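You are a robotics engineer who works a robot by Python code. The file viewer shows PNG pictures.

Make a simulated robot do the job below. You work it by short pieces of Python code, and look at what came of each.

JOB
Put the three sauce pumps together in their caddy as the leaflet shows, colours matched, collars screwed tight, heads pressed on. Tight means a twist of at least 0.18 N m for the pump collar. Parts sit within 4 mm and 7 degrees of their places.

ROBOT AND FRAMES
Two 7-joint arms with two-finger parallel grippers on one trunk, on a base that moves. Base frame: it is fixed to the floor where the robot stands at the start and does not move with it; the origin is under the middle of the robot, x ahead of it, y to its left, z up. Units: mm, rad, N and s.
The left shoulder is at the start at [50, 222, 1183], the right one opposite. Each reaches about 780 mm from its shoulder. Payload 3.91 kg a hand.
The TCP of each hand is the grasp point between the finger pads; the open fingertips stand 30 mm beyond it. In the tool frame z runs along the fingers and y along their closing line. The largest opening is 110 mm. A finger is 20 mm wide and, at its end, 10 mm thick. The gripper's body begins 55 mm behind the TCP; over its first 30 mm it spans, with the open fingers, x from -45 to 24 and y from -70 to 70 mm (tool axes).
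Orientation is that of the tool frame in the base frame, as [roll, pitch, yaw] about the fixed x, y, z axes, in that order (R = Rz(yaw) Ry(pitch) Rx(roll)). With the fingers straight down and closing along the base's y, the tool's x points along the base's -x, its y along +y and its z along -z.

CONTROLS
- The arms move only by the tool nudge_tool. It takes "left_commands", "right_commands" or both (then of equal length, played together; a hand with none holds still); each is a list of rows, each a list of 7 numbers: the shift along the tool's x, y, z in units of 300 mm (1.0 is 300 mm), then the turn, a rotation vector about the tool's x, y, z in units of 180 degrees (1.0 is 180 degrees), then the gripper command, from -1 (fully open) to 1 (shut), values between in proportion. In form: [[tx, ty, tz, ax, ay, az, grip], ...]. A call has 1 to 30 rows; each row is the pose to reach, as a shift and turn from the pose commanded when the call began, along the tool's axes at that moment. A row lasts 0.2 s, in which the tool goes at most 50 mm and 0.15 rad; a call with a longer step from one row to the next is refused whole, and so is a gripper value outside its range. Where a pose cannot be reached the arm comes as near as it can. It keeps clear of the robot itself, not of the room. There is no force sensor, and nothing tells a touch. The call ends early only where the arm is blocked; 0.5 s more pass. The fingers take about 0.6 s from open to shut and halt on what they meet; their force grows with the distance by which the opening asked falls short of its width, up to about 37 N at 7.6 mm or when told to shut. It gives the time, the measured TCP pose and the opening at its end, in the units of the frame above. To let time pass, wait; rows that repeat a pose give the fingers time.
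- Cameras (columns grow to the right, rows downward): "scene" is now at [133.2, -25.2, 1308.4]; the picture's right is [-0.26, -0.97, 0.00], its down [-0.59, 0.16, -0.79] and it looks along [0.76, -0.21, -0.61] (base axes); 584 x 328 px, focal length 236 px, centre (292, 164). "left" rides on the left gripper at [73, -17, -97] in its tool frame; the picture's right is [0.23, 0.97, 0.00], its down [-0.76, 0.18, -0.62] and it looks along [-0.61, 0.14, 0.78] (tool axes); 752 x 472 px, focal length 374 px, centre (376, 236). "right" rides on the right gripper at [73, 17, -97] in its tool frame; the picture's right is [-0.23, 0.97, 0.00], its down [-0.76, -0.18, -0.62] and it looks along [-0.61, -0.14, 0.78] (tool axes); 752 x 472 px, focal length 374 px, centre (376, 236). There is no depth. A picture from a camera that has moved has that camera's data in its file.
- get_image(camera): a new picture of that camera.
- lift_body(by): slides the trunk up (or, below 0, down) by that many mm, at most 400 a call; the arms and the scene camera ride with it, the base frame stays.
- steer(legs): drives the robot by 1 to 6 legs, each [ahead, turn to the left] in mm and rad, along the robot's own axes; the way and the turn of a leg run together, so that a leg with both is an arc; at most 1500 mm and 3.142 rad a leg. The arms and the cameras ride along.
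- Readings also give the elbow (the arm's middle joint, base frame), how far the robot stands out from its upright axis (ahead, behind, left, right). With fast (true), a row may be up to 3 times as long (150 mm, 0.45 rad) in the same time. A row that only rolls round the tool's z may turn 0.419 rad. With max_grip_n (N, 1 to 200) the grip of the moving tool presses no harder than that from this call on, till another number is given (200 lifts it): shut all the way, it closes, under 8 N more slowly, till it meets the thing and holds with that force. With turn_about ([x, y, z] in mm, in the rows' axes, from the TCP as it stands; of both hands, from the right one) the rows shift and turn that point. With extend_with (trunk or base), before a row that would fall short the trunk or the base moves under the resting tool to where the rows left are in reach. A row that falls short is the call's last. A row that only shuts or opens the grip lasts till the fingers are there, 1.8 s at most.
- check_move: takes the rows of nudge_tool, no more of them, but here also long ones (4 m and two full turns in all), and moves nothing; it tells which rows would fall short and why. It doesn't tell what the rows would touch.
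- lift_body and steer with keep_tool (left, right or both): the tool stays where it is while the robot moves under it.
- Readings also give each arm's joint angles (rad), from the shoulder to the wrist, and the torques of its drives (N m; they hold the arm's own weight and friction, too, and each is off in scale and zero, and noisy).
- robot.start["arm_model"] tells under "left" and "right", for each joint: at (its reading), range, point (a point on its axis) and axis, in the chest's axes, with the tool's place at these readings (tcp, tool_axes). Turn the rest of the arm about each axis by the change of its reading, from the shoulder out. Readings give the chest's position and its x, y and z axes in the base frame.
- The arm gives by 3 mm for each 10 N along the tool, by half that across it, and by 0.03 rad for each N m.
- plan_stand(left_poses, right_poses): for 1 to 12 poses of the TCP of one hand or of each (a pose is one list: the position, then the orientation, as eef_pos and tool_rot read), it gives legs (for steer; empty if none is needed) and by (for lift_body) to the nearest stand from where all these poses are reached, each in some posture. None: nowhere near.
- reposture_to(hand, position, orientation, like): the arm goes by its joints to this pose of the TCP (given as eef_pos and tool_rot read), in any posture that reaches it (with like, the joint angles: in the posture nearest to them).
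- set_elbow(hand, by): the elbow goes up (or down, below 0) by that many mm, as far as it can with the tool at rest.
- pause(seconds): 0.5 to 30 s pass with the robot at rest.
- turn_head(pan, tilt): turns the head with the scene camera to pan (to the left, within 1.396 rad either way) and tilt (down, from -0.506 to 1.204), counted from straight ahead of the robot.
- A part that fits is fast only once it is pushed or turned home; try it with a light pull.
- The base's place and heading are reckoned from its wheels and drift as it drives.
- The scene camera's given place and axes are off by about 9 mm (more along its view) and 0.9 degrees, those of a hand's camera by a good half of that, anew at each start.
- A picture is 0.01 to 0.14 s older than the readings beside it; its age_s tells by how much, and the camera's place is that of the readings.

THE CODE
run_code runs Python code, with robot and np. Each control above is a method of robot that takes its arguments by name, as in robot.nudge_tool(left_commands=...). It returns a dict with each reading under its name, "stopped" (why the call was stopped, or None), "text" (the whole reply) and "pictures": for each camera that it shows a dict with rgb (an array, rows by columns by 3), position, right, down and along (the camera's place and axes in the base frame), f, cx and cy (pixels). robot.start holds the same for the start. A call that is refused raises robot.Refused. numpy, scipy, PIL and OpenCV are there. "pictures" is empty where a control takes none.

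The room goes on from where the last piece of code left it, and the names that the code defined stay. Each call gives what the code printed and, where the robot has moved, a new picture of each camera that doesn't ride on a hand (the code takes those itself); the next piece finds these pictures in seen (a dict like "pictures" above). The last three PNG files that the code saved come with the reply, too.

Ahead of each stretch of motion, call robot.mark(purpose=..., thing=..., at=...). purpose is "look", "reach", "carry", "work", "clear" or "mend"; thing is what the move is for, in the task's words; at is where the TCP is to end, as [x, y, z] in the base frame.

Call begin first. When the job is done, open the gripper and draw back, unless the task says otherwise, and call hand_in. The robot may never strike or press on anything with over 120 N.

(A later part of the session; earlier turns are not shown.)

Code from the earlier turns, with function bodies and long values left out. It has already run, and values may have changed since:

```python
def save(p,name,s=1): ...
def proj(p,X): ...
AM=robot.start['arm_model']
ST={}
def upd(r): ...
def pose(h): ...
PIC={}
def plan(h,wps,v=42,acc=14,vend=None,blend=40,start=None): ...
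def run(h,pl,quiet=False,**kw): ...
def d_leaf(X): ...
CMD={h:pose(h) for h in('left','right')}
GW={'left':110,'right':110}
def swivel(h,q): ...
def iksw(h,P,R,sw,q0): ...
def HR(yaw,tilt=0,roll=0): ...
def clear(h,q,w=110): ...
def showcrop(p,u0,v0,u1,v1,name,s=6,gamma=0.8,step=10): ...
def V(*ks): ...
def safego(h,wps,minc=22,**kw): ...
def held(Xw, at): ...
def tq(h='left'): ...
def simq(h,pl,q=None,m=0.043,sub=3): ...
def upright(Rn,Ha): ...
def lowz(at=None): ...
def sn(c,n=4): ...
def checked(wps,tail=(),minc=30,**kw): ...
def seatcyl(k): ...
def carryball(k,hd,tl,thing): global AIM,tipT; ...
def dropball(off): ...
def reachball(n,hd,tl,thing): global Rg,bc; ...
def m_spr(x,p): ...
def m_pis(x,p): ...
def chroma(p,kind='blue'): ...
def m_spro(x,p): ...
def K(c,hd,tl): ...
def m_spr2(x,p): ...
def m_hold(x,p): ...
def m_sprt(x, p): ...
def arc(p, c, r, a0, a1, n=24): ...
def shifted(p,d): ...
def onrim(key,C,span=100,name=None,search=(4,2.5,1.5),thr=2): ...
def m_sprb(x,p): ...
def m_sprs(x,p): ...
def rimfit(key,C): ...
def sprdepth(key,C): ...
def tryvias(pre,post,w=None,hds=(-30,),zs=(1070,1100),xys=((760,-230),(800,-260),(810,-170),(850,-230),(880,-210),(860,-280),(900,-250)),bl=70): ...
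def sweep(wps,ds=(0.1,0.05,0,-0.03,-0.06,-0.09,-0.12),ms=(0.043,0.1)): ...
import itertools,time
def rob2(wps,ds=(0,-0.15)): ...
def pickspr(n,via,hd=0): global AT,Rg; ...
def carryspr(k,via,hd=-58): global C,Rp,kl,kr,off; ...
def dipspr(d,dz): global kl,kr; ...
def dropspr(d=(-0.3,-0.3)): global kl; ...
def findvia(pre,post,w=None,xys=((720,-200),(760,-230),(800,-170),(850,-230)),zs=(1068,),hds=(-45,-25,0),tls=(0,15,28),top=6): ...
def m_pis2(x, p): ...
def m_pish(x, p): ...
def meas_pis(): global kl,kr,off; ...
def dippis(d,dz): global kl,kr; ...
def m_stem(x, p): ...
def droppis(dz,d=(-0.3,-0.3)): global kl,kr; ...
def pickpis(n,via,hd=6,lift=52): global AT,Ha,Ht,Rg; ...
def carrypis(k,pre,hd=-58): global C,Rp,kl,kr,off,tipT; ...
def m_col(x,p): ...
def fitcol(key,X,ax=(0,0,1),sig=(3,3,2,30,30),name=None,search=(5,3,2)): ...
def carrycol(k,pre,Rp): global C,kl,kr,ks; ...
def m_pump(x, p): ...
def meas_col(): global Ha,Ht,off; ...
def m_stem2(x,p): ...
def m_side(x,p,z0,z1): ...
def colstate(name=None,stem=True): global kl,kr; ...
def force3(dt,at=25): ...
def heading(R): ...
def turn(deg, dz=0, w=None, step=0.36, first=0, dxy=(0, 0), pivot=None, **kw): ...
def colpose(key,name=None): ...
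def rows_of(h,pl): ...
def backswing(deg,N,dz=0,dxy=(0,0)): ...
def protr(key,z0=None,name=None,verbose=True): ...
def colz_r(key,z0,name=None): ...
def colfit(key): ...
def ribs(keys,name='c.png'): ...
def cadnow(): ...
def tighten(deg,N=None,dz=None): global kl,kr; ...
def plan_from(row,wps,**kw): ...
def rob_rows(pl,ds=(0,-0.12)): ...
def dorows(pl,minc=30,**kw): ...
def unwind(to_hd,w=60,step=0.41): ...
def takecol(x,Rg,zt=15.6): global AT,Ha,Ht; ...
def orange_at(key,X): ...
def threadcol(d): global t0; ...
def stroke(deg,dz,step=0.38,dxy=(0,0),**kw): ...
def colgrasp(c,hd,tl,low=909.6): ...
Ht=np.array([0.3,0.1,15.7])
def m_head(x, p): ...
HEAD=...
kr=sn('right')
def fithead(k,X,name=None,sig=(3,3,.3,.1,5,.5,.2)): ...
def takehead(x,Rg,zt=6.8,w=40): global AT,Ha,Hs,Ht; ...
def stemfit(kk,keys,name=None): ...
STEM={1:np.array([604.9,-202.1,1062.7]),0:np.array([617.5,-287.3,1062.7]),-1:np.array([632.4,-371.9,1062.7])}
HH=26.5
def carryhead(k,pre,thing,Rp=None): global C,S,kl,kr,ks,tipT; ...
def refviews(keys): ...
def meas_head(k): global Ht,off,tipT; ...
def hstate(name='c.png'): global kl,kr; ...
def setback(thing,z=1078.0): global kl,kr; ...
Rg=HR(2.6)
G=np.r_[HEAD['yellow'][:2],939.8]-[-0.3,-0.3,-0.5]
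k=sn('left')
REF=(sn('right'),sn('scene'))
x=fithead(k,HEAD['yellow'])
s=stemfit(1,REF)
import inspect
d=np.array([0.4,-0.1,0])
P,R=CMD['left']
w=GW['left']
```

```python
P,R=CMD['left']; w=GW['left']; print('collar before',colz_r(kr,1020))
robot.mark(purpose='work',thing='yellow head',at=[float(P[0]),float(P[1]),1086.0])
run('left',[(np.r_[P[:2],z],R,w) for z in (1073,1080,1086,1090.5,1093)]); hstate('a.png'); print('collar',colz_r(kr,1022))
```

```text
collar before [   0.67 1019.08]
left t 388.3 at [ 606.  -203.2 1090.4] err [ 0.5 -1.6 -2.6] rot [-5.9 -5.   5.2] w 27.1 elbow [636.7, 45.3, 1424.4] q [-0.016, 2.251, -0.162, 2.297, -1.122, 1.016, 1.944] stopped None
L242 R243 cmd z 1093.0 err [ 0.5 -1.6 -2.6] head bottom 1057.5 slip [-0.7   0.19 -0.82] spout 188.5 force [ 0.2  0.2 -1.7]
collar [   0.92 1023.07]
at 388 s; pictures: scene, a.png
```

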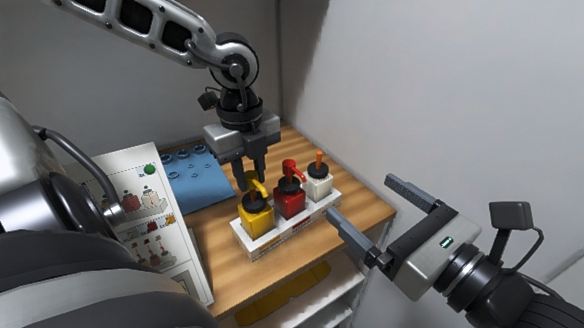

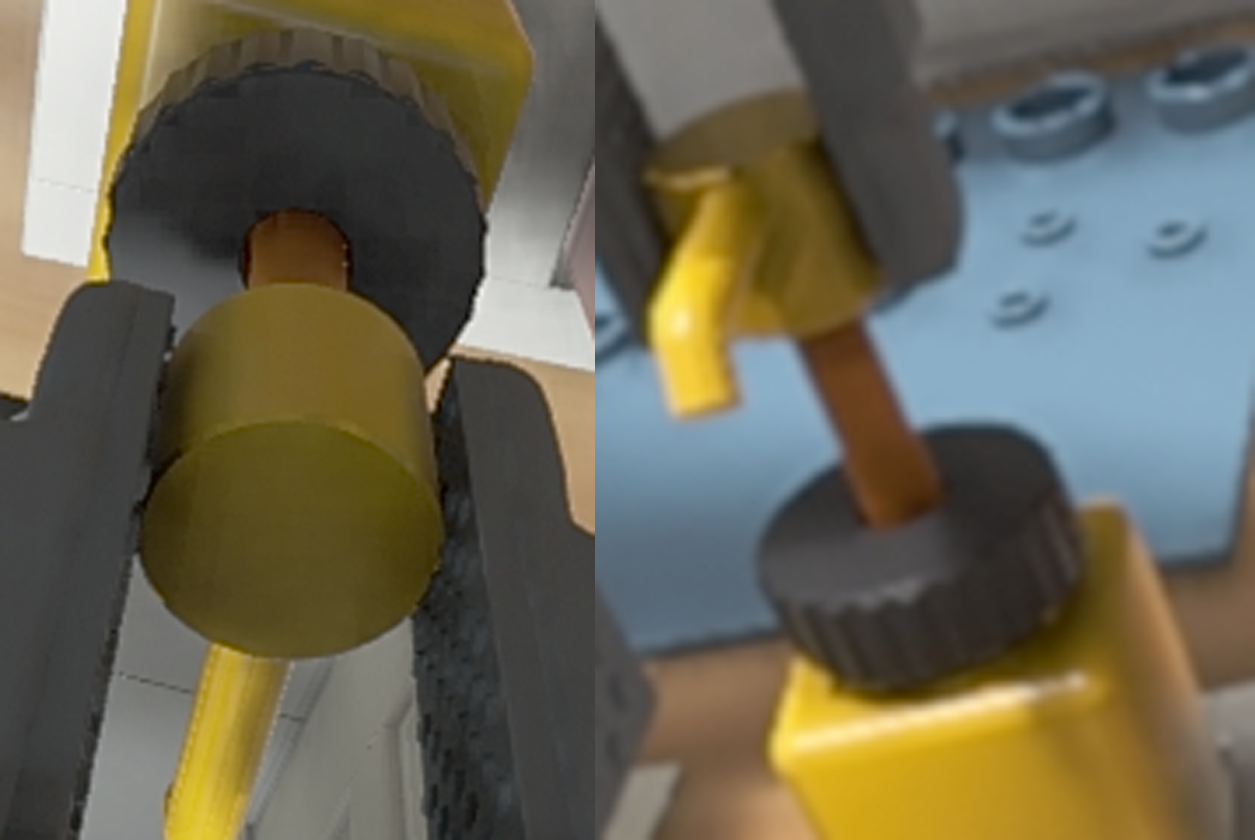

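```python
setback('yellow head',z=1078.5)
```

```text
left t 389.4 at [ 605.1 -202.6 1078.2] err [-0.4 -1.  -0.3] rot [-6.9 -5.2  1.1] w 27.1 elbow [640.4, 39.6, 1423.6] q [-0.061, 2.243, -0.168, 2.302, -1.162, 0.977, 1.967] stopped None
force [ 0.3  0.1 -0.2]
fit [ 604.99 -202.7  1073.19   13.81  188.47    5.81    4.14] sd [0.15 0.06 0.22 0.02 0.09 0.1  0.03] n [63] med px 0.14
head top [ 604.992 -202.698 1073.192] spout 188.4670379349465 collar [   0.26 1019.73]
at 390 s; pictures: scene, a.png, right.png
```

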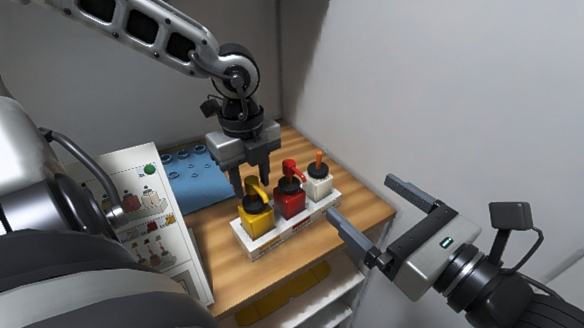

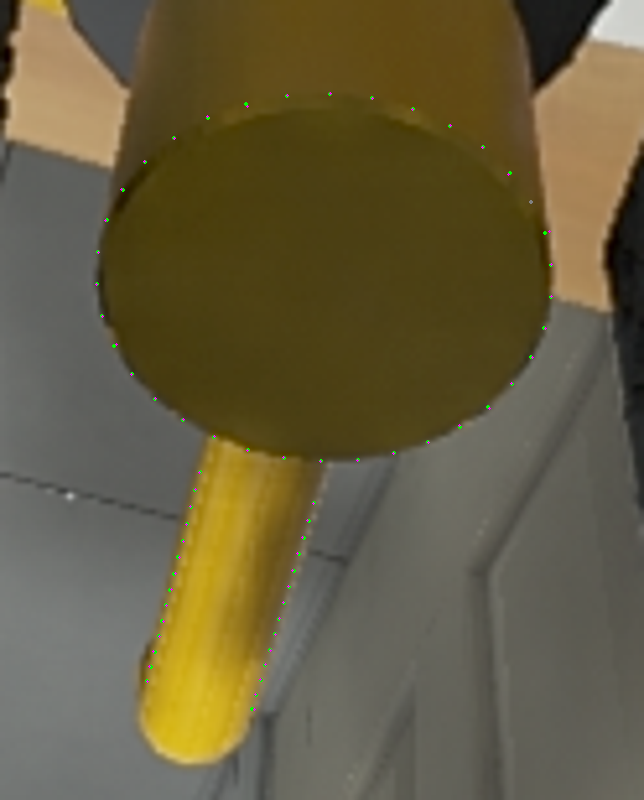

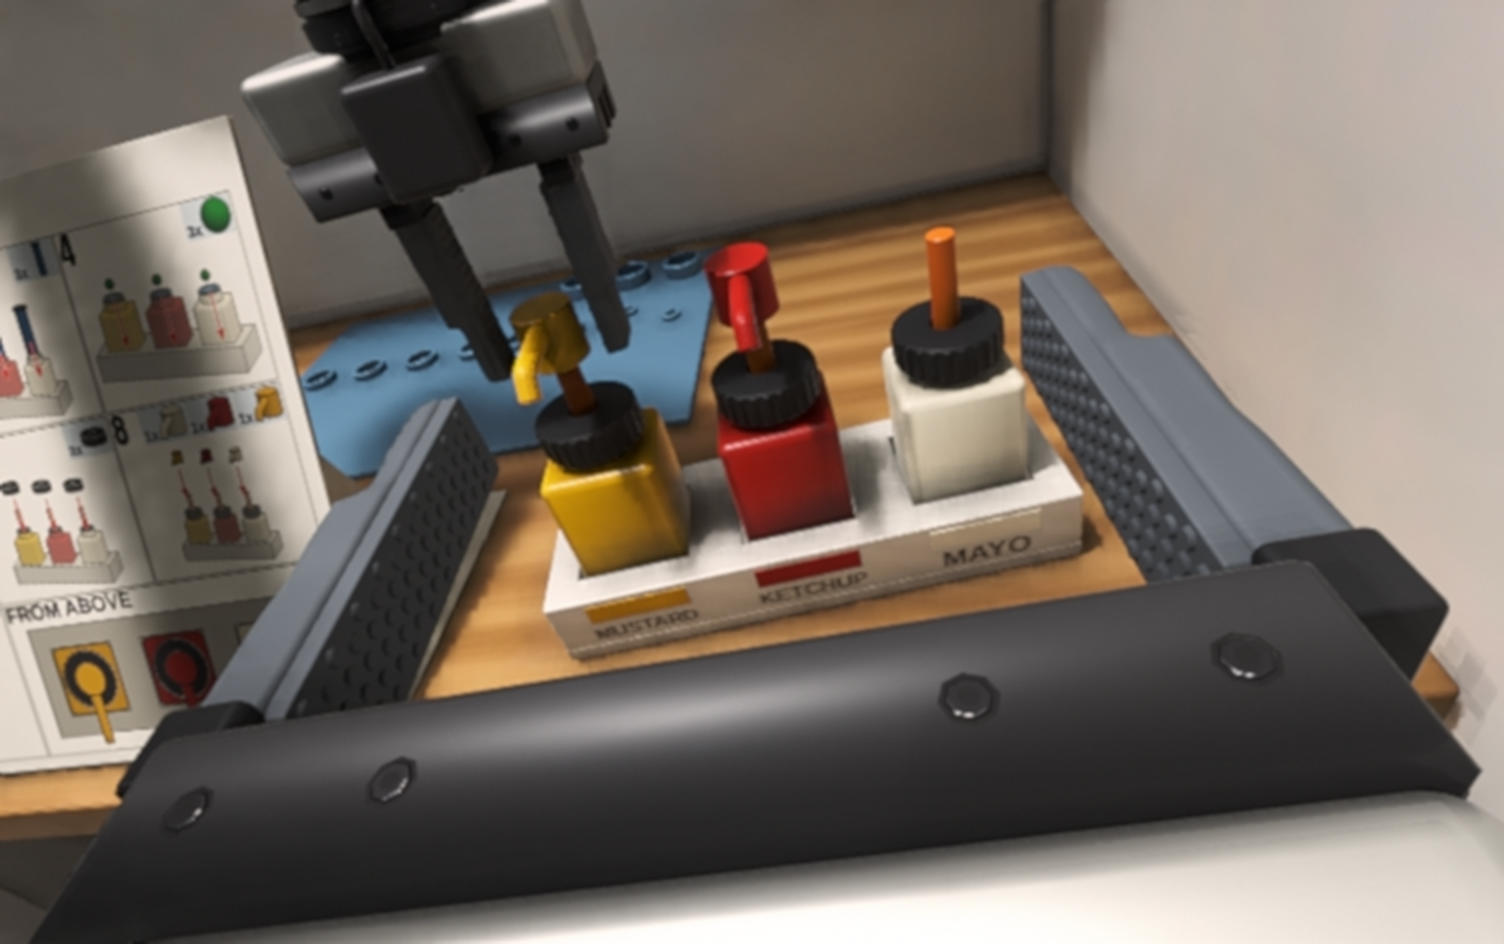

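```python
q0=np.array(ST['left_joint angles']); print(q0,swivel('left',q0),ST['left_elbow'],ST['chest position'],ST['trunk travel left (down, up)'])
print(np.array(AM['left']['range']).round(2).tolist())
H=np.array(HEAD['white']); print(H)
G=np.r_[H[:2],940.3]
for hd in (-50,-65,-86.5,-100,-120,-135):
  for sw in (-30,-15,0,15,30,45):
    best=None
    for qq in (q0,q0+[0.5,0,0,0,0.5,0,-2]):
        q,e=iksw('left',G,HR(hd),sw,qq)
        if best is None or e<best[1]: best=(q,e)
    q,e=best
    print(hd,sw,'err %.1f'%e,'sw %.0f'%swivel('left',q),q.round(2),clear('left',q,44))
```

```text
[-0.059  2.243 -0.168  2.302 -1.162  0.977  1.967] 49.83752725076725 [640.4, 39.6, 1423.6] [184.4, -33.6, 1239.4] [-483.0, 0.0]
[[-1.15, 2.97], [-0.4, 2.57], [-2.57, 2.57], [0.03, 2.51], [-2.86, 2.86], [-2.01, 2.01], [-3.0, 3.0]]
[760.3 175.7 933.3  93.5]
-50 -30 err 0.0 sw -30 [-0.51  2.11 -1.57  1.73  0.98  0.62 -2.09] (44, 93, array([ 683.,   16., 1359.]))
-50 -15 err 0.0 sw -15 [-0.13  2.13 -1.71  1.73  0.58  0.48 -1.81] (41, 93, array([ 664.,   64., 1379.]))
-50 0 err 0.0 sw 0 [ 0.22  2.17 -1.84  1.73  0.    0.42 -1.36] (36, 93, array([ 641.,  113., 1386.]))
-50 15 err 0.0 sw 15 [ 0.54  2.23 -1.93  1.73 -0.58  0.48 -0.9 ] (29, 93, array([ 614.,  160., 1379.]))
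-50 30 err 0.0 sw 30 [ 0.83  2.3  -1.97  1.73 -0.98  0.62 -0.63] (18, 93, array([ 585.,  203., 1358.]))
-50 45 err 0.0 sw 45 [ 1.09  2.38 -1.99  1.73 -1.25  0.8  -0.49] (3, 93, array([ 557.,  237., 1326.]))
-65 -30 err 0.0 sw -30 [-0.51  2.11 -1.57  1.73 -2.16 -0.62  0.79] (44, 94, array([ 683.,   16., 1359.]))
-65 -15 err 0.0 sw -15 [-0.13  2.13 -1.71  1.73  0.58  0.48 -2.07] (41, 94, array([ 664.,   64., 1379.]))
-65 0 err 0.0 sw 0 [ 0.22  2.17 -1.84  1.73  0.    0.42 -1.62] (36, 94, array([ 641.,  113., 1386.]))
-65 15 err 0.0 sw 15 [ 0.54  2.23 -1.93  1.73 -0.58  0.48 -1.17] (29, 94, array([ 614.,  160., 1379.]))
-65 30 err 0.0 sw 30 [ 0.83  2.3  -1.97  1.73 -0.98  0.62 -0.89] (18, 94, array([ 585.,  203., 1358.]))
-65 45 err 0.0 sw 45 [ 1.09  2.38 -1.99  1.73 -1.25  0.8  -0.75] (3, 94, array([ 557.,  237., 1326.]))
-86.5 -30 err 0.0 sw -30 [-0.51  2.11 -1.57  1.73 -2.16 -0.62  0.42] (44, 103, array([ 683.,   16., 1359.]))
-86.5 -15 err 0.0 sw -15 [-0.13  2.13 -1.71  1.73 -2.56 -0.48  0.69] (41, 103, array([ 664.,   64., 1379.]))
-86.5 0 err 0.0 sw -0 [ 0.22  2.17 -1.84  1.73  0.    0.42 -1.99] (36, 103, array([ 641.,  113., 1386.]))
-86.5 15 err 0.0 sw 15 [ 0.54  2.23 -1.93  1.73 -0.58  0.48 -1.54] (28, 103, array([ 614.,  160., 1379.]))
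-86.5 30 err 0.0 sw 30 [ 0.83  2.3  -1.97  1.73 -0.98  0.62 -1.26] (18, 103, array([ 585.,  203., 1358.]))
-86.5 45 err 0.0 sw 45 [ 1.09  2.38 -1.99  1.73 -1.25  0.8  -1.13] (3, 103, array([ 557.,  237., 1326.]))
-100 -30 err 0.0 sw -30 [-0.51  2.11 -1.57  1.73  0.98  0.62 -2.96] (44, 101, array([ 683.,   16., 1359.]))
-100 -15 err 0.0 sw -15 [-0.13  2.13 -1.71  1.73 -2.56 -0.48  0.46] (41, 101, array([ 664.,   64., 1379.]))
-100 0 err 0.0 sw 0 [ 0.22  2.17 -1.84  1.73  0.    0.42 -2.23] (36, 101, array([ 641.,  113., 1386.]))
-100 15 err 0.0 sw 15 [ 0.54  2.23 -1.93  1.73 -0.58  0.48 -1.78] (28, 101, array([ 614.,  160., 1379.]))
-100 30 err 0.0 sw 30 [ 0.83  2.3  -1.97  1.73 -0.98  0.62 -1.5 ] (18, 101, array([ 585.,  203., 1358.]))
-100 45 err 0.0 sw 45 [ 1.09  2.38 -1.99  1.73 -1.25  0.8  -1.36] (3, 101, array([ 557.,  237., 1326.]))
-120 -30 err 0.0 sw -30 [-0.51  2.11 -1.57  1.73 -2.16 -0.62 -0.17] (44, 94, array([ 683.,   16., 1359.]))
-120 -15 err 0.0 sw -15 [-0.13  2.13 -1.71  1.73 -2.56 -0.48  0.11] (41, 94, array([ 664.,   64., 1379.]))
-120 0 err 0.0 sw 0 [ 0.22  2.17 -1.84  1.73  0.    0.42 -2.58] (36, 94, array([ 641.,  113., 1386.]))
-120 15 err 0.0 sw 15 [ 0.54  2.23 -1.93  1.73 -0.58  0.48 -2.13] (28, 94, array([ 614.,  160., 1379.]))
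-120 30 err 0.0 sw 30 [ 0.83  2.3  -1.97  1.73 -0.98  0.62 -1.85] (18, 94, array([ 585.,  203., 1358.]))
-120 45 err 0.0 sw 45 [ 1.09  2.38 -1.99  1.73 -1.25  0.8  -1.71] (3, 94, array([ 557.,  237., 1326.]))
-135 -30 err 0.0 sw -30 [-0.51  2.11 -1.57  1.73 -2.16 -0.62 -0.43] (44, 77, array([ 683.,   16., 1359.]))
-135 -15 err 0.0 sw -15 [-0.13  2.13 -1.71  1.73 -2.56 -0.48 -0.15] (41, 77, array([ 664.,   64., 1379.]))
-135 0 err 0.0 sw 0 [ 0.22  2.17 -1.84  1.73  0.    0.42 -2.84] (36, 77, array([ 641.,  113., 1386.]))
-135 15 err 0.0 sw 15 [ 0.54  2.23 -1.93  1.73 -0.58  0.48 -2.39] (28, 77, array([ 614.,  160., 1379.]))
-135 30 err 0.0 sw 30 [ 0.83  2.3  -1.97  1.73 -0.98  0.62 -2.11] (18, 77, array([ 585.,  203., 1358.]))
-135 45 err 0.0 sw 45 [ 1.09  2.38 -1.99  1.73 -1.25  0.8  -1.97] (3, 77, array([ 557.,  237., 1326.]))
at 390 s; pictures: none, as the robot has not moved
```

```python
P,R=CMD['left']
for hd in (-60,-86.5):
    Rg=HR(hd); print('---',hd)
    pre=[(P+[3,0,42],R,44,14)]; post=[(G+[4,-10,80],Rg,44,30),(G+[0,0,36],Rg,44),(G,Rg,44)]
    v=findvia(pre,post,44,xys=((720,-150),(760,-100),(800,-60),(780,-160),(820,-100),(780,0)),zs=(1100,1060),hds=(-45,-20),tls=(0,15),top=6)
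```

```text
--- -60
(6, 34, 0.1, 19, (780, -160), 1060, -20, 0, array([ 1.02,  2.36, -1.98,  1.73, -1.19,  0.75, -0.69]), array([ 565.,  228., 1336.]))
(4, 17, 0.1, 18, (720, -150), 1060, -20, 0, array([ 1.06,  2.37, -1.99,  1.73, -1.22,  0.78, -0.68]), array([ 561.,  233., 1331.]))
(7, 17, 0.1, 20, (820, -100), 1060, -45, 0, array([ 1.01,  2.35, -1.98,  1.73, -1.17,  0.74, -0.7 ]), array([ 566.,  227., 1338.]))
(5, 16, 0.1, 19, (820, -100), 1060, -20, 0, array([ 1.04,  2.36, -1.99,  1.73, -1.2 ,  0.76, -0.68]), array([ 563.,  231., 1333.]))
(6, 30, 0.1, 19, (780, -160), 1060, -20, 15, array([ 1.03,  2.36, -1.99,  1.73, -1.2 ,  0.76, -0.69]), array([ 564.,  230., 1335.]))
(4, 7, 0.1, 19, (800, -60), 1060, -45, 0, array([ 1.06,  2.37, -1.99,  1.73, -1.22,  0.78, -0.68]), array([ 561.,  233., 1331.]))
--- -86.5
(3, 34, 0.1, 20, (780, -160), 1060, -20, 0, array([ 1.07,  2.37, -1.99,  1.73, -1.24,  0.79, -1.13]), array([ 559.,  235., 1329.]))
(3, 17, 0.1, 20, (820, -100), 1060, -45, 0, array([ 1.06,  2.37, -1.99,  1.73, -1.23,  0.78, -1.14]), array([ 560.,  234., 1330.]))
(5, 33, 0.1, 22, (780, -160), 1060, -45, 0, array([ 1.04,  2.36, -1.99,  1.73, -1.2 ,  0.76, -1.15]), array([ 563.,  231., 1334.]))
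(1, 14, 0.1, 20, (720, -150), 1060, -20, 0, array([ 1.11,  2.38, -1.99,  1.73, -1.27,  0.81, -1.12]), array([ 555.,  239., 1324.]))
(1, 9, 0.1, 20, (760, -100), 1060, -45, 0, array([ 1.1 ,  2.38, -1.99,  1.73, -1.26,  0.81, -1.12]), array([ 556.,  238., 1324.]))
(2, 28, 0.1, 20, (780, -160), 1060, -20, 15, array([ 1.08,  2.38, -1.99,  1.73, -1.24,  0.79, -1.13]), array([ 558.,  236., 1327.]))
at 390 s; pictures: none, as the robot has not moved
```

```python
def fam(Pp,Rp,q,sws):
    for sw in sws:
        q,e=iksw('left',np.array(Pp,float),Rp,sw,q); print('  ',sw,'err %.1f'%e,'sw %.0f'%swivel('left',q),q.round(2),clear('left',q,44))
print('here'); fam(P+[3,0,42],R,q0,(50,40,30,20,10,0,-10))
wps=[(P+[3,0,42],R,44,14),([780,-160,1060],HR(-20),44,70),(G+[4,-10,80],HR(-60),44,30),(G+[0,0,36],HR(-60),44),(G,HR(-60),44)]
pl=plan('left',wps); qs=simq('left',pl,q0,0.043)
for p,q in zip(pl,qs): print(p[0].round(),'%.0f'%heading(p[1]),'sw %.0f'%swivel('left',q),q.round(2),clear('left',q,44))
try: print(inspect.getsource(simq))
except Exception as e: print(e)
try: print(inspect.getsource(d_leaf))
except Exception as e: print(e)
```

```text
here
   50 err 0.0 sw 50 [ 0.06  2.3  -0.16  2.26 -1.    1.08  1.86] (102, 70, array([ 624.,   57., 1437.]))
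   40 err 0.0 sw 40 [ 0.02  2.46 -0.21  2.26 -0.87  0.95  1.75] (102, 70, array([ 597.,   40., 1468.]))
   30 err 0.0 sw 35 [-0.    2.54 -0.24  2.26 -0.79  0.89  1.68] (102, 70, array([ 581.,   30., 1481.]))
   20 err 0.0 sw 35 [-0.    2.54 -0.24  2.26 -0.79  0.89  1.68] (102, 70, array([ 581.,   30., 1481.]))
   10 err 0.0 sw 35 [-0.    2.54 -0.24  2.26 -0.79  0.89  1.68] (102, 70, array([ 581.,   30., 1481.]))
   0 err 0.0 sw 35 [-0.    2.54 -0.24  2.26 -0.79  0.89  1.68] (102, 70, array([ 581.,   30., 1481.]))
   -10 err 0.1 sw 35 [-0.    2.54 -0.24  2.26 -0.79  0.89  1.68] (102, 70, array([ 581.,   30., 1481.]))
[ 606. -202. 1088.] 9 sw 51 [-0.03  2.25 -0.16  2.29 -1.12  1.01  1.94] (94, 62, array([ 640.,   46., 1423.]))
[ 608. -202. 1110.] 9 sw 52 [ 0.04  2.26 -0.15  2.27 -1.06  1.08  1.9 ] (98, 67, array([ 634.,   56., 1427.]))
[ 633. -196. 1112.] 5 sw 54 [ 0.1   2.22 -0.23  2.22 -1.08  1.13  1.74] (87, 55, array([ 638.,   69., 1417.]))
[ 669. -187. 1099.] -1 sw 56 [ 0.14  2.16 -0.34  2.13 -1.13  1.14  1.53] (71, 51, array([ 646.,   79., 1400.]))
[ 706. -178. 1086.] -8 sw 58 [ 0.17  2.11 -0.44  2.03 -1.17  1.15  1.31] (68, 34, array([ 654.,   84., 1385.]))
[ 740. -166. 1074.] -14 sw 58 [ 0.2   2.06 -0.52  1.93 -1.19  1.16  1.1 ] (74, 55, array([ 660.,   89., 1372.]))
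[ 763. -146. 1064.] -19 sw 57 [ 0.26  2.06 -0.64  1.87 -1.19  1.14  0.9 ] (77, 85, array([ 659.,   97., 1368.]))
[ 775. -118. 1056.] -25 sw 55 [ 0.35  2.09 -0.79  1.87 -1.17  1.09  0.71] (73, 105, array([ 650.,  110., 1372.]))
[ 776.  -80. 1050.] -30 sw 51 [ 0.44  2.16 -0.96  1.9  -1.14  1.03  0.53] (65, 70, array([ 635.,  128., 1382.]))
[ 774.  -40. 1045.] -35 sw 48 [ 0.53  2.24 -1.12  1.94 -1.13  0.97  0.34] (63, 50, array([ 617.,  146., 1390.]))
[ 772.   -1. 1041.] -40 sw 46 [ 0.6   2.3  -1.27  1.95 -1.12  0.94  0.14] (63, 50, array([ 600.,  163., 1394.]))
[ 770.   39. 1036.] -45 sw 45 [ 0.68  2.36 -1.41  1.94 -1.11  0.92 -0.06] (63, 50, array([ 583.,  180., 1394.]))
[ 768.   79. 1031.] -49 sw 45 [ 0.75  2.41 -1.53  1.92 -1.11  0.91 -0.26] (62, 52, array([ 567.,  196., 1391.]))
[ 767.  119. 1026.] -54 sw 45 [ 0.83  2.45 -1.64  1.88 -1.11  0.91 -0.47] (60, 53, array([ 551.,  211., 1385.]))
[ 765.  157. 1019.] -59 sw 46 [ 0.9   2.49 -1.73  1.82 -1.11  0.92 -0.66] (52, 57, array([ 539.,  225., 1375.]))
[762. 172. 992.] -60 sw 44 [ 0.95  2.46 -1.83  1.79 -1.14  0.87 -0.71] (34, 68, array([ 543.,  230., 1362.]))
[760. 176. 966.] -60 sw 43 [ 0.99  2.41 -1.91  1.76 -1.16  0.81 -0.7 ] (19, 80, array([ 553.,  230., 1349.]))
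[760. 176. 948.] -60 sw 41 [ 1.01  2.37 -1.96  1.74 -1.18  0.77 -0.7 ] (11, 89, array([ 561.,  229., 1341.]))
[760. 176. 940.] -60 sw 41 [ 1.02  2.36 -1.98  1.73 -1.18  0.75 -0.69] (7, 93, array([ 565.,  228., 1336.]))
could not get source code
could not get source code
at 390 s; pictures: none, as the robot has not moved
```

```python
Rg=HR(-84); HOV=G+[1,-4,72]
cands=[]
for xy,z,hd in itertools.product(((760,-190),(780,-170),(790,-130),(800,-160)),(1075,1095),(-20,-28)):
    wps=[(P+[3,0,42],R,44,14),([*xy,z],HR(hd),44,70),(HOV+[12,-40,22],HR(-78),44,30),(HOV,Rg,44)]
    r=rob2(wps); print(xy,z,hd,r[:4],r[4].round(2))
q=r[4]; print('hover'); fam(HOV,Rg,q,(45,30,20,10,0,-10))
```

```text
(760, -190) 1075 -20 (42, 33, np.float64(0.1), 18) [ 1.    2.51 -1.77  1.8  -1.18  0.97 -1.11]
(760, -190) 1075 -28 (43, 31, np.float64(0.1), 19) [ 0.99  2.51 -1.77  1.8  -1.17  0.96 -1.12]
(760, -190) 1095 -20 (41, 28, np.float64(0.1), 18) [ 1.02  2.51 -1.77  1.8  -1.2   0.99 -1.1 ]
(760, -190) 1095 -28 (41, 25, np.float64(0.1), 19) [ 1.01  2.51 -1.77  1.8  -1.19  0.98 -1.1 ]
(780, -170) 1075 -20 (42, 41, np.float64(0.1), 18) [ 1.    2.51 -1.77  1.8  -1.18  0.97 -1.11]
(780, -170) 1075 -28 (43, 39, np.float64(0.1), 18) [ 0.99  2.51 -1.77  1.8  -1.17  0.96 -1.11]
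(780, -170) 1095 -20 (40, 37, np.float64(0.1), 18) [ 1.03  2.51 -1.77  1.8  -1.2   0.99 -1.1 ]
(780, -170) 1095 -28 (41, 37, np.float64(0.1), 18) [ 1.02  2.51 -1.77  1.8  -1.19  0.98 -1.1 ]
(790, -130) 1075 -20 (41, 24, np.float64(0.1), 18) [ 1.02  2.51 -1.77  1.8  -1.2   0.99 -1.1 ]
(790, -130) 1075 -28 (41, 22, np.float64(0.1), 18) [ 1.01  2.51 -1.77  1.8  -1.19  0.98 -1.1 ]
(790, -130) 1095 -20 (39, 22, np.float64(0.1), 18) [ 1.05  2.52 -1.77  1.8  -1.22  1.01 -1.09]
(790, -130) 1095 -28 (40, 21, np.float64(0.1), 18) [ 1.04  2.51 -1.77  1.8  -1.21  1.   -1.1 ]
(800, -160) 1075 -20 (42, 40, np.float64(0.1), 18) [ 1.    2.51 -1.77  1.8  -1.17  0.96 -1.11]
(800, -160) 1075 -28 (43, 37, np.float64(0.1), 18) [ 0.99  2.51 -1.77  1.8  -1.17  0.96 -1.12]
(800, -160) 1095 -20 (41, 39, np.float64(0.1), 18) [ 1.02  2.51 -1.77  1.8  -1.2   0.98 -1.1 ]
(800, -160) 1095 -28 (41, 36, np.float64(0.1), 18) [ 1.01  2.51 -1.77  1.8  -1.19  0.98 -1.1 ]
hover
   45 err 0.0 sw 45 [ 0.92  2.49 -1.78  1.8  -1.11  0.91 -1.14] (46, 66, array([ 535.,  228., 1373.]))
   30 err 0.0 sw 30 [ 0.67  2.45 -1.79  1.8  -0.84  0.73 -1.3 ] (54, 66, array([ 558.,  190., 1407.]))
   20 err 0.0 sw 20 [ 0.5   2.42 -1.79  1.8  -0.6   0.64 -1.47] (57, 66, array([ 575.,  160., 1423.]))
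   10 err 0.0 sw 10 [ 0.32  2.39 -1.78  1.8  -0.32  0.58 -1.69] (58, 66, array([ 593.,  128., 1433.]))
   0 err 0.0 sw -0 [ 0.14  2.37 -1.77  1.8   0.    0.56 -1.94] (58, 66, array([ 610.,   94., 1436.]))
   -10 err 0.0 sw -10 [-0.05  2.34 -1.74  1.8   0.32  0.58 -2.19] (58, 66, array([ 627.,   61., 1433.]))
at 390 s; pictures: none, as the robot has not moved
```

```python
robot.mark(purpose='reach',thing='white head',at=G.tolist())
wps=[(P+[3,0,42],R,44,14),([785,-172,1075],HR(-22),44,70),(HOV+[12,-40,22],HR(-78),44,30),(HOV,Rg,44)]
checked(wps,max_grip_n=30)
k=sn('left'); REF=(sn('right'),sn('scene')); print(k,REF); save(PIC[k],'left.png',1.5); save(PIC[REF[0]],'right.png',2)
x=fithead(k,HEAD['white'],'a.png')
```

```text
(43, 43, 0.1, 18, 0.23, array([ 0.993,  2.507, -1.772,  1.799, -1.172,  0.963, -1.113]))
every row is in reach
rows 18 clear arm/hand [43 43] ik err 0.1 q end [ 0.99  2.51 -1.77  1.8  -1.17  0.96 -1.11] elbow [ 529.  238. 1361.]
left t 394.1 at [ 759.5  169.1 1011.7] err [-1.8 -2.6 -0.6] rot [ 0.9 -8.5  6.1] w 44.0 elbow [529.9, 236.5, 1364.8] q [0.984, 2.505, -1.778, 1.81, -1.176, 0.937, -1.098] stopped None
   clear now (42, 66) chest z 1241.0
L246 ('R247', 'S248')
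fit [757.9  174.87 933.18  13.61  93.68   5.84   4.46] sd [0.07 0.15 0.29 0.05 0.16 0.49 0.05] n [64] med px 0.2
at 394 s; pictures: scene, left.png, right.png, a.png
```

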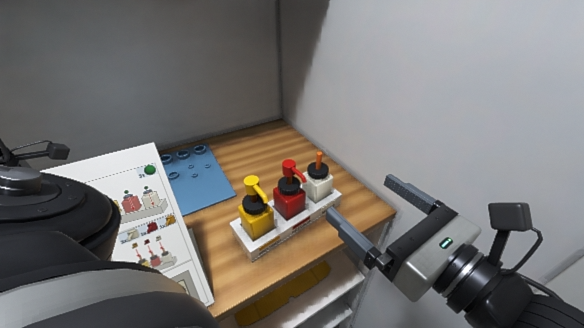

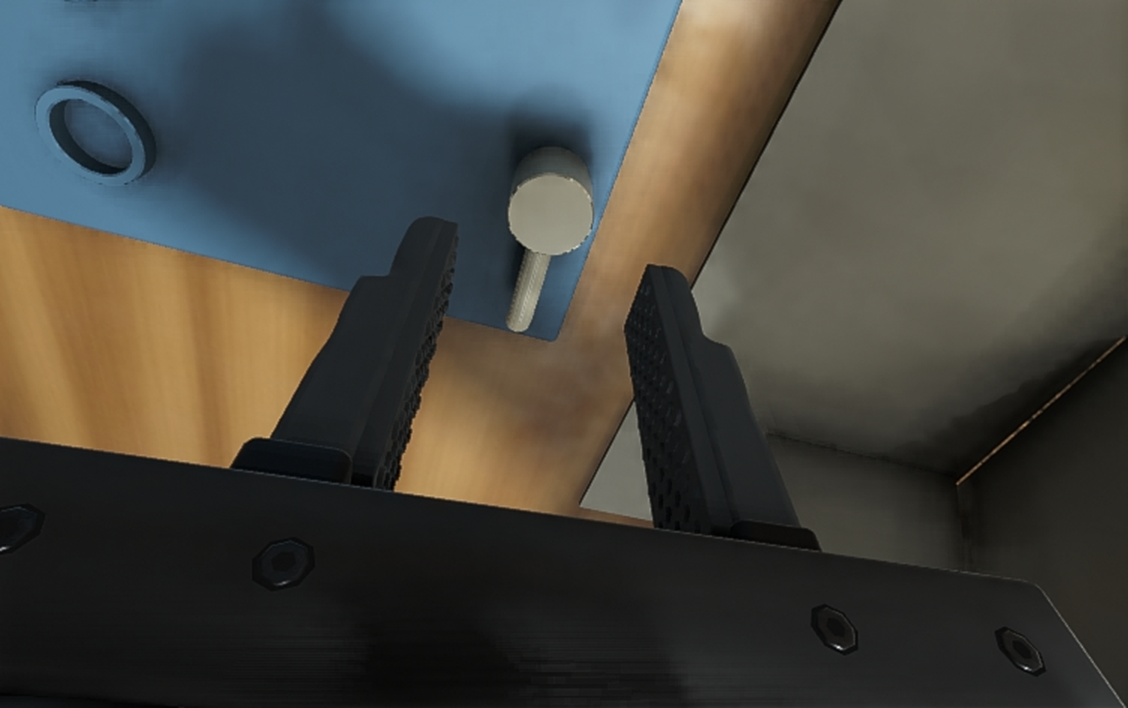

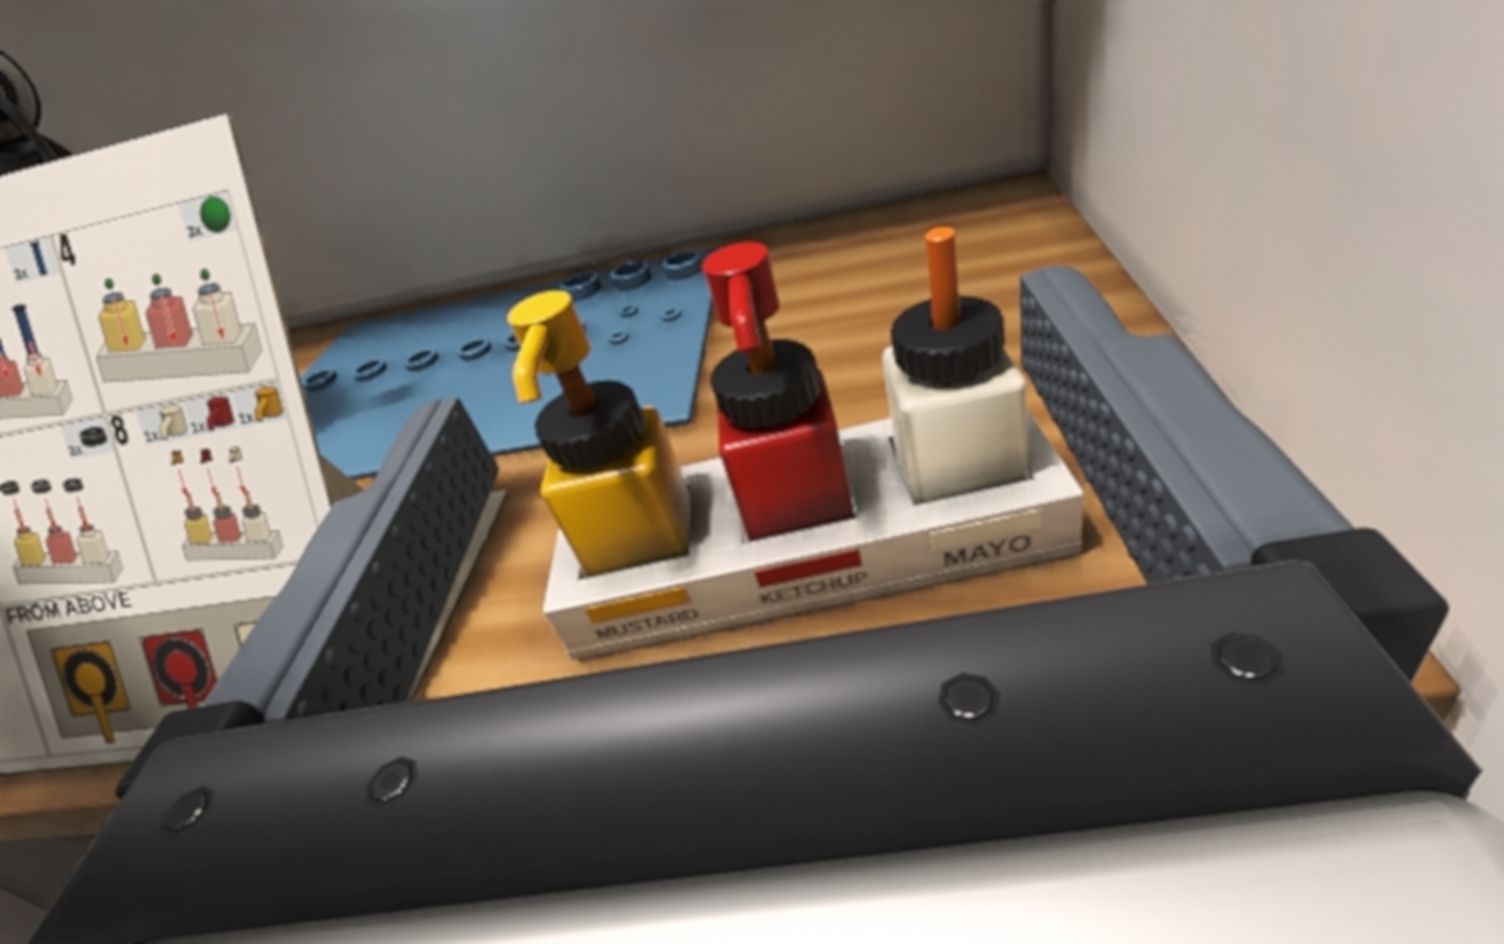

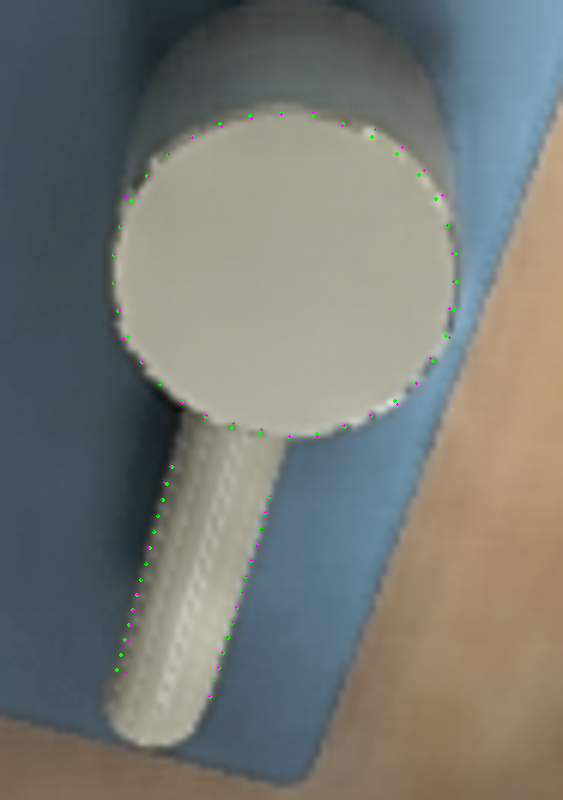

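```python
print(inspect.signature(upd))
r=robot.set_elbow(hand='left',by=70); upd(r); print(r['text'][:900])
q=np.array(ST['left_joint angles']); print(q,swivel('left',q),clear('left',q,44),pose('left')[0],CMD['left'][0])
k=sn('left'); x=fithead(k,[*x[:3],x[4]])
G=np.r_[x[:2],940.3]; sweep([(G+[0,0,30],Rg,44),(G,Rg,44)],ds=(0,),ms=(0.043,0.1))
```

```text
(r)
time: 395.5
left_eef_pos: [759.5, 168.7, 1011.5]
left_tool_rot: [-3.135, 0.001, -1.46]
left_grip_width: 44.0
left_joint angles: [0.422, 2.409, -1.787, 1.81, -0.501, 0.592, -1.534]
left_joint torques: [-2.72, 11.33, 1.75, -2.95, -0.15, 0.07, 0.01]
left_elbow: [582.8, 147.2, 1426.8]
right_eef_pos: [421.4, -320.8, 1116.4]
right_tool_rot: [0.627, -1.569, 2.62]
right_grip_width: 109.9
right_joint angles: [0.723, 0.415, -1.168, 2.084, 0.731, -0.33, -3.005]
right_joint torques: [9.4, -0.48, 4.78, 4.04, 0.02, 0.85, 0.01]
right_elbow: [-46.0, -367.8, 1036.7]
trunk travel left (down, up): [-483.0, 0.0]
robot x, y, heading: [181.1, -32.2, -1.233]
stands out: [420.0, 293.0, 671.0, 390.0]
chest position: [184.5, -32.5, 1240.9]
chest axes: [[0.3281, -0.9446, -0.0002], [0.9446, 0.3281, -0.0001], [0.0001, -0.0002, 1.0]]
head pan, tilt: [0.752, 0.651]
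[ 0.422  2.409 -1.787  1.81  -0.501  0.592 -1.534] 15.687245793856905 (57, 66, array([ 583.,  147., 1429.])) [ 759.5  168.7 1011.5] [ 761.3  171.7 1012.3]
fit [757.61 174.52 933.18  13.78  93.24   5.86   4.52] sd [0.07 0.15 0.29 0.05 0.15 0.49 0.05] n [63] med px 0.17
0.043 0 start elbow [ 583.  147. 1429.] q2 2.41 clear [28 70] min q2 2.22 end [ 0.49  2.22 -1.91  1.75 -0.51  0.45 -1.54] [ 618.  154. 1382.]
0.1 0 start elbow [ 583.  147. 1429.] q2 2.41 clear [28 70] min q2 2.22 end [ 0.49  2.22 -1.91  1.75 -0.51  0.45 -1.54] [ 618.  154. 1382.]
at 395 s; pictures: scene
```

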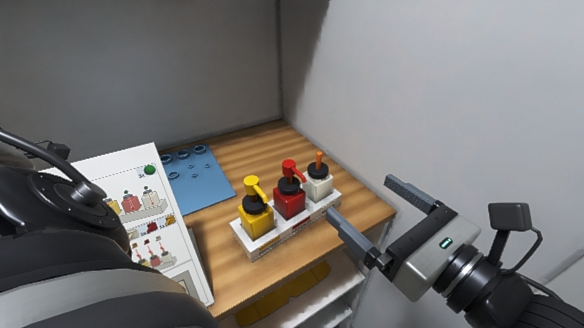

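```python
robot.mark(purpose='reach',thing='white head',at=G.tolist())
Rg=HR(-86.0)
safego('left',[(G+[0.6,0.6,30],Rg,44)],v=22,acc=10,vend=5)
k=sn('left'); x=fithead(k,[*x[:3],x[4]]); print(held(x[:3],pose('left')))
takehead(x,Rg)
```

```text
rows 5 clear arm/hand [38 69] ik err 0.1 q end [ 0.47  2.3  -1.86  1.78 -0.52  0.51 -1.57] elbow [ 603.  154. 1403.]
left t 396.7 at [757.6 175.5 970.1] err [-0.6  0.4 -0.2] rot [ 1.5 -6.5  7. ] w 44.0 elbow [598.2, 155.9, 1402.4] q [0.48, 2.304, -1.869, 1.78, -0.529, 0.503, -1.562] stopped None
   clear now (37, 86) chest z 1241.0
fit [758.59 176.69 933.25  13.89  94.86   5.7    3.72] sd [0.07 0.16 0.29 0.05 0.13 0.49 0.04] n [64] med px 0.22
[-1.078 -0.833 36.855]
rows 4 clear arm/hand [29 89] ik err 0.1 q end [ 0.51  2.22 -1.92  1.74 -0.53  0.46 -1.57] elbow [ 617.  157. 1381.]
left t 398.2 at [757.9 175.3 940. ] err [-0.8 -0.6 -0.2] rot [ 1.5 -6.5  7. ] w 39.9 elbow [617.5, 155.9, 1381.8] q [0.513, 2.218, -1.925, 1.744, -0.529, 0.443, -1.562] stopped None
   clear now (27, 102) chest z 1241.0
fit [758.71 176.96 932.96  13.6   95.15   5.71   3.67] sd [0.06 0.2  0.28 0.05 0.12 0.49 0.05] n [63] med px 0.18
in hand [-1.582 -0.883  7.049] finger 909.8725000994416
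left t 399.0 at [757.9 175.2 940.4] err [-0.8 -0.7  0.2] rot [-0.5 -6.6  7. ] w 27.2 elbow [617.5, 155.9, 1381.8] q [0.513, 2.22, -1.925, 1.745, -0.529, 0.445, -1.562] stopped None
L252
fit [757.63 176.87 933.3   14.03  93.41   5.66   4.6 ] sd [0.08 0.2  0.28 0.05 0.15 0.47 0.04] n [51] med px 0.12
[-1.691  0.188  7.101] [ 0.001 -0.007 -1.   ] spout - heading 179.00826799848588
at 399 s; pictures: scene, left.png, a.png
```

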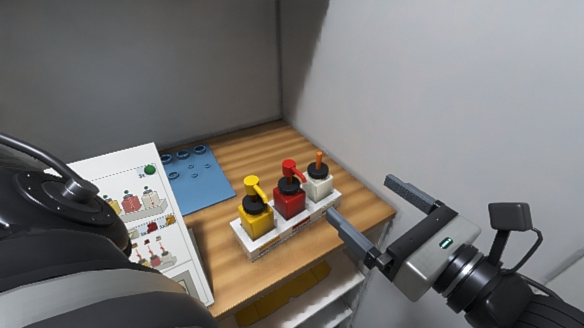

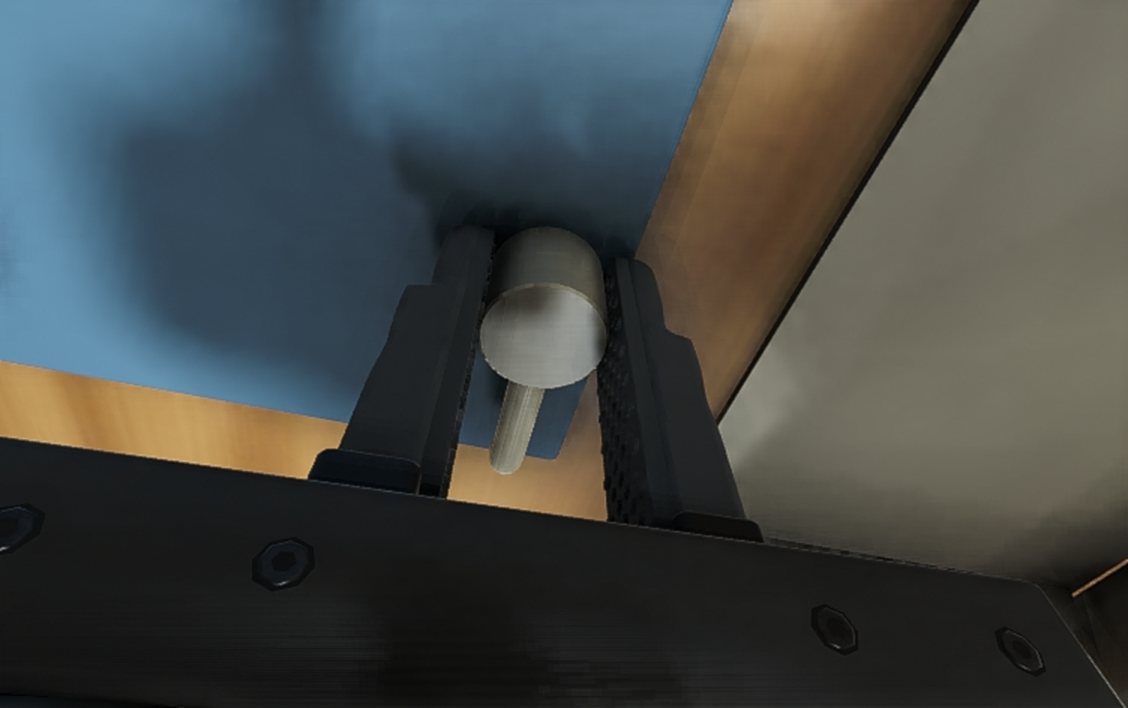

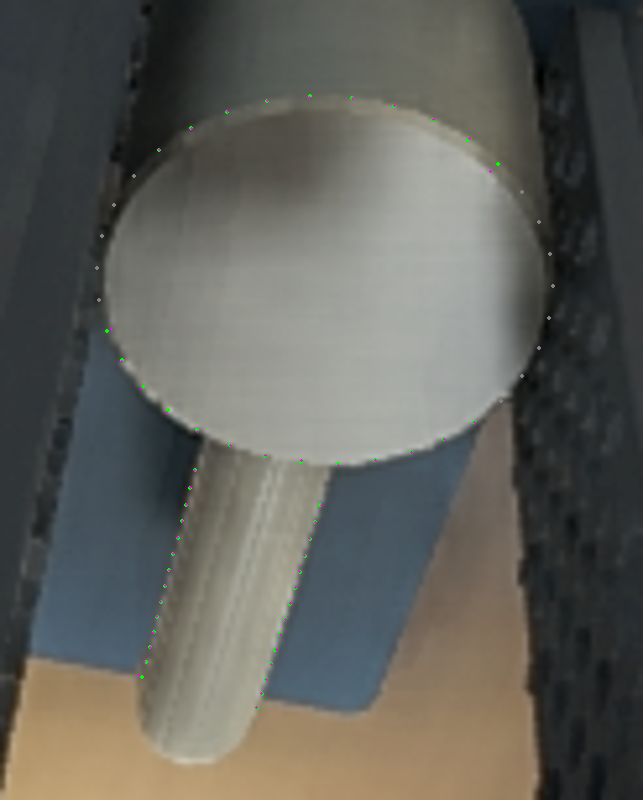

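```python
Ha=np.array([0.001,0,-1.]); P,R=CMD['left']
S=STEM[-1]; tipT=Ht-HH*Ha; Rp=upright(HR(188.3-Hs),Ha); T=S+[0,0,5]-Rp@tipT-[0.3,-0.4,-0.9]; print(S,T)
pre=[(P+[3,-3,55],R,None,25)]; post=[(T+[55,22,26],HR(3),None,40),(T+[3,2,22],Rp,None,12),(T,Rp),(T-[0,0,35],Rp)]
v=findvia(pre,post,None,xys=((780,-170),(790,-120),(800,-200),(770,-220),(820,-160)),zs=(1060,1090),hds=(-45,-30,-20),tls=(0,),top=8)
pl=plan('left',pre+[v]+post); qs=simq('left',pl,np.array(ST['left_joint angles']),0.043)
for p,q in zip(pl,qs): print(p[0].round(),'%.0f'%heading(p[1]),'sw %.0f'%swivel('left',q),q.round(2),clear('left',q,28),'spout tip',round(float(d_leaf((p[0]+p[1]@[-60,0,25])[None]).min())))
```

```text
[ 632.4 -371.9 1062.7] [ 633.732 -371.043 1102.202]
(30, 49, 0.1, 21, (780, -170), 1060, -30, 0, array([-0.76,  2.52,  0.33,  1.65, -0.84,  0.98,  1.77]), array([ 629., -124., 1407.]))
(30, 40, 0.1, 21, (780, -170), 1090, -30, 0, array([-0.76,  2.52,  0.33,  1.65, -0.84,  0.98,  1.77]), array([ 629., -124., 1407.]))
(30, 53, 0.1, 21, (790, -120), 1060, -45, 0, array([-0.76,  2.52,  0.33,  1.65, -0.84,  0.98,  1.77]), array([ 629., -124., 1407.]))
(30, 55, 0.1, 21, (790, -120), 1060, -30, 0, array([-0.76,  2.52,  0.33,  1.65, -0.84,  0.98,  1.77]), array([ 629., -124., 1407.]))
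(30, 45, 0.1, 21, (790, -120), 1090, -30, 0, array([-0.76,  2.52,  0.33,  1.65, -0.84,  0.98,  1.77]), array([ 629., -124., 1407.]))
(30, 60, 0.1, 21, (800, -200), 1060, -30, 0, array([-0.76,  2.52,  0.33,  1.65, -0.84,  0.98,  1.77]), array([ 629., -124., 1407.]))
(30, 60, 0.1, 21, (800, -200), 1060, -20, 0, array([-0.76,  2.52,  0.33,  1.65, -0.84,  0.98,  1.77]), array([ 629., -124., 1407.]))
(30, 51, 0.1, 21, (800, -200), 1090, -30, 0, array([-0.76,  2.52,  0.33,  1.65, -0.84,  0.98,  1.77]), array([ 629., -124., 1407.]))
[759. 175. 950.] -86 sw 14 [ 0.5   2.24 -1.9   1.75 -0.53  0.48 -1.56] (32, 97, array([ 613.,  156., 1388.])) spout tip 213
[761. 174. 973.] -86 sw 15 [ 0.47  2.31 -1.85  1.77 -0.53  0.53 -1.56] (41, 87, array([ 602.,  155., 1403.])) spout tip 202
[762. 158. 997.] -84 sw 15 [ 0.4   2.36 -1.76  1.82 -0.51  0.56 -1.49] (53, 74, array([ 595.,  143., 1422.])) spout tip 189
[ 765.  119. 1005.] -77 sw 14 [ 0.27  2.37 -1.62  1.88 -0.47  0.54 -1.3 ] (59, 67, array([ 602.,  117., 1434.])) spout tip 180
[ 767.   79. 1013.] -71 sw 12 [ 0.14  2.39 -1.47  1.92 -0.42  0.52 -1.12] (60, 61, array([ 608.,   89., 1444.])) spout tip 171
[ 769.   39. 1021.] -64 sw 10 [ 0.01  2.42 -1.32  1.95 -0.36  0.52 -0.94] (61, 56, array([ 611.,   60., 1452.])) spout tip 162
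[ 771.   -1. 1028.] -58 sw 8 [-0.11  2.45 -1.17  1.95 -0.3   0.53 -0.77] (62, 52, array([ 613.,   30., 1457.])) spout tip 153
[ 773.  -41. 1036.] -51 sw 7 [-0.22  2.5  -1.03  1.94 -0.22  0.55 -0.61] (62, 49, array([ 612.,    1., 1461.])) spout tip 145
[ 775.  -81. 1043.] -44 sw 8 [-0.28  2.52 -0.9   1.9  -0.24  0.59 -0.38] (64, 56, array([ 611.,  -17., 1462.])) spout tip 137
[ 777. -121. 1051.] -38 sw 11 [-0.31  2.52 -0.77  1.85 -0.31  0.65 -0.11] (76, 91, array([ 613.,  -27., 1459.])) spout tip 130
[ 773. -159. 1060.] -31 sw 14 [-0.34  2.52 -0.64  1.81 -0.38  0.71  0.15] (93, 112, array([ 614.,  -36., 1457.])) spout tip 131
[ 764. -196. 1071.] -25 sw 17 [-0.37  2.52 -0.51  1.77 -0.44  0.77  0.4 ] (112, 101, array([ 615.,  -44., 1455.])) spout tip 142
[ 749. -231. 1083.] -19 sw 21 [-0.39  2.52 -0.37  1.74 -0.51  0.83  0.65] (134, 105, array([ 615.,  -50., 1454.])) spout tip 161
[ 731. -266. 1096.] -12 sw 25 [-0.42  2.52 -0.23  1.71 -0.57  0.9   0.89] (159, 125, array([ 616.,  -59., 1451.])) spout tip 189
[ 714. -300. 1110.] -6 sw 29 [-0.48  2.52 -0.08  1.65 -0.61  0.98  1.11] (183, 156, array([ 617.,  -71., 1446.])) spout tip 224
[ 696. -334. 1122.] 0 sw 33 [-0.55  2.52  0.08  1.58 -0.66  1.06  1.33] (179, 195, array([ 620.,  -86., 1439.])) spout tip 262
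[ 667. -357. 1126.] 6 sw 37 [-0.6   2.52  0.22  1.58 -0.73  1.11  1.55] (176, 217, array([ 621.,  -97., 1432.])) spout tip 291
[ 637. -369. 1119.] 9 sw 40 [-0.65  2.52  0.33  1.62 -0.79  1.1   1.73] (173, 227, array([ 622., -106., 1426.])) spout tip 307
[ 634. -371. 1093.] 9 sw 39 [-0.7   2.52  0.33  1.64 -0.82  1.04  1.76] (169, 227, array([ 626., -115., 1417.])) spout tip 307
[ 634. -371. 1075.] 9 sw 39 [-0.74  2.52  0.33  1.64 -0.84  1.    1.77] (166, 227, array([ 628., -121., 1410.])) spout tip 306
[ 634. -371. 1067.] 9 sw 38 [-0.76  2.52  0.33  1.65 -0.84  0.98  1.77] (165, 227, array([ 629., -124., 1407.])) spout tip 306
at 399 s; pictures: none, as the robot has not moved
```

```python
C=np.r_[S[:2],1016.3]
robot.mark(purpose='carry',thing='white head',at=(T-[0,0,20]).tolist())
wps=pre+[([792,-170,1060],HR(-29),None,70),(T+[55,22,26],HR(3),None,40),(T+[3,2,22],Rp,None,12),(T,Rp)]
checked(wps,[(T-[0,0,38],Rp)],minc=24,v=38,acc=10,vend=3)
kl,kr,ks=sn('left'),sn('right'),sn('scene'); print(kl,kr,ks)
showcrop(PIC[kl],290,70,450,280,'c.png',s=4,gamma=0.6)
u,v=proj(V(kr)[0],S).astype(int); showcrop(PIC[kr],u-50,v-60,u+50,v+70,'d.png',s=7,gamma=0.8)
u,v=proj(V(ks)[0],S).astype(int); showcrop(PIC[ks],u-30,v-35,u+30,v+35,'e.png',s=12,gamma=0.8)
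```

```text
(31, 56, 0.1, 21, 0.27, array([-0.764,  2.523,  0.326,  1.647, -0.848,  0.972,  1.777]))
every row is in reach
rows 23 clear arm/hand [31 56] ik err 0.1 q end [-0.68  2.52  0.34  1.63 -0.81  1.06  1.75] elbow [ 625. -112. 1420.]
left t 403.9 at [ 634.6 -371.5 1101.6] err [ 0.9 -0.5 -0.6] rot [-3.4 -7.7  5.8] w 27.2 elbow [628.9, -111.4, 1416.3] q [-0.689, 2.503, 0.36, 1.639, -0.848, 1.073, 1.784] stopped None
   clear now (167, 227) chest z 1240.5
L253 R254 S255
at 404 s; pictures: scene, c.png, d.png, e.png
```

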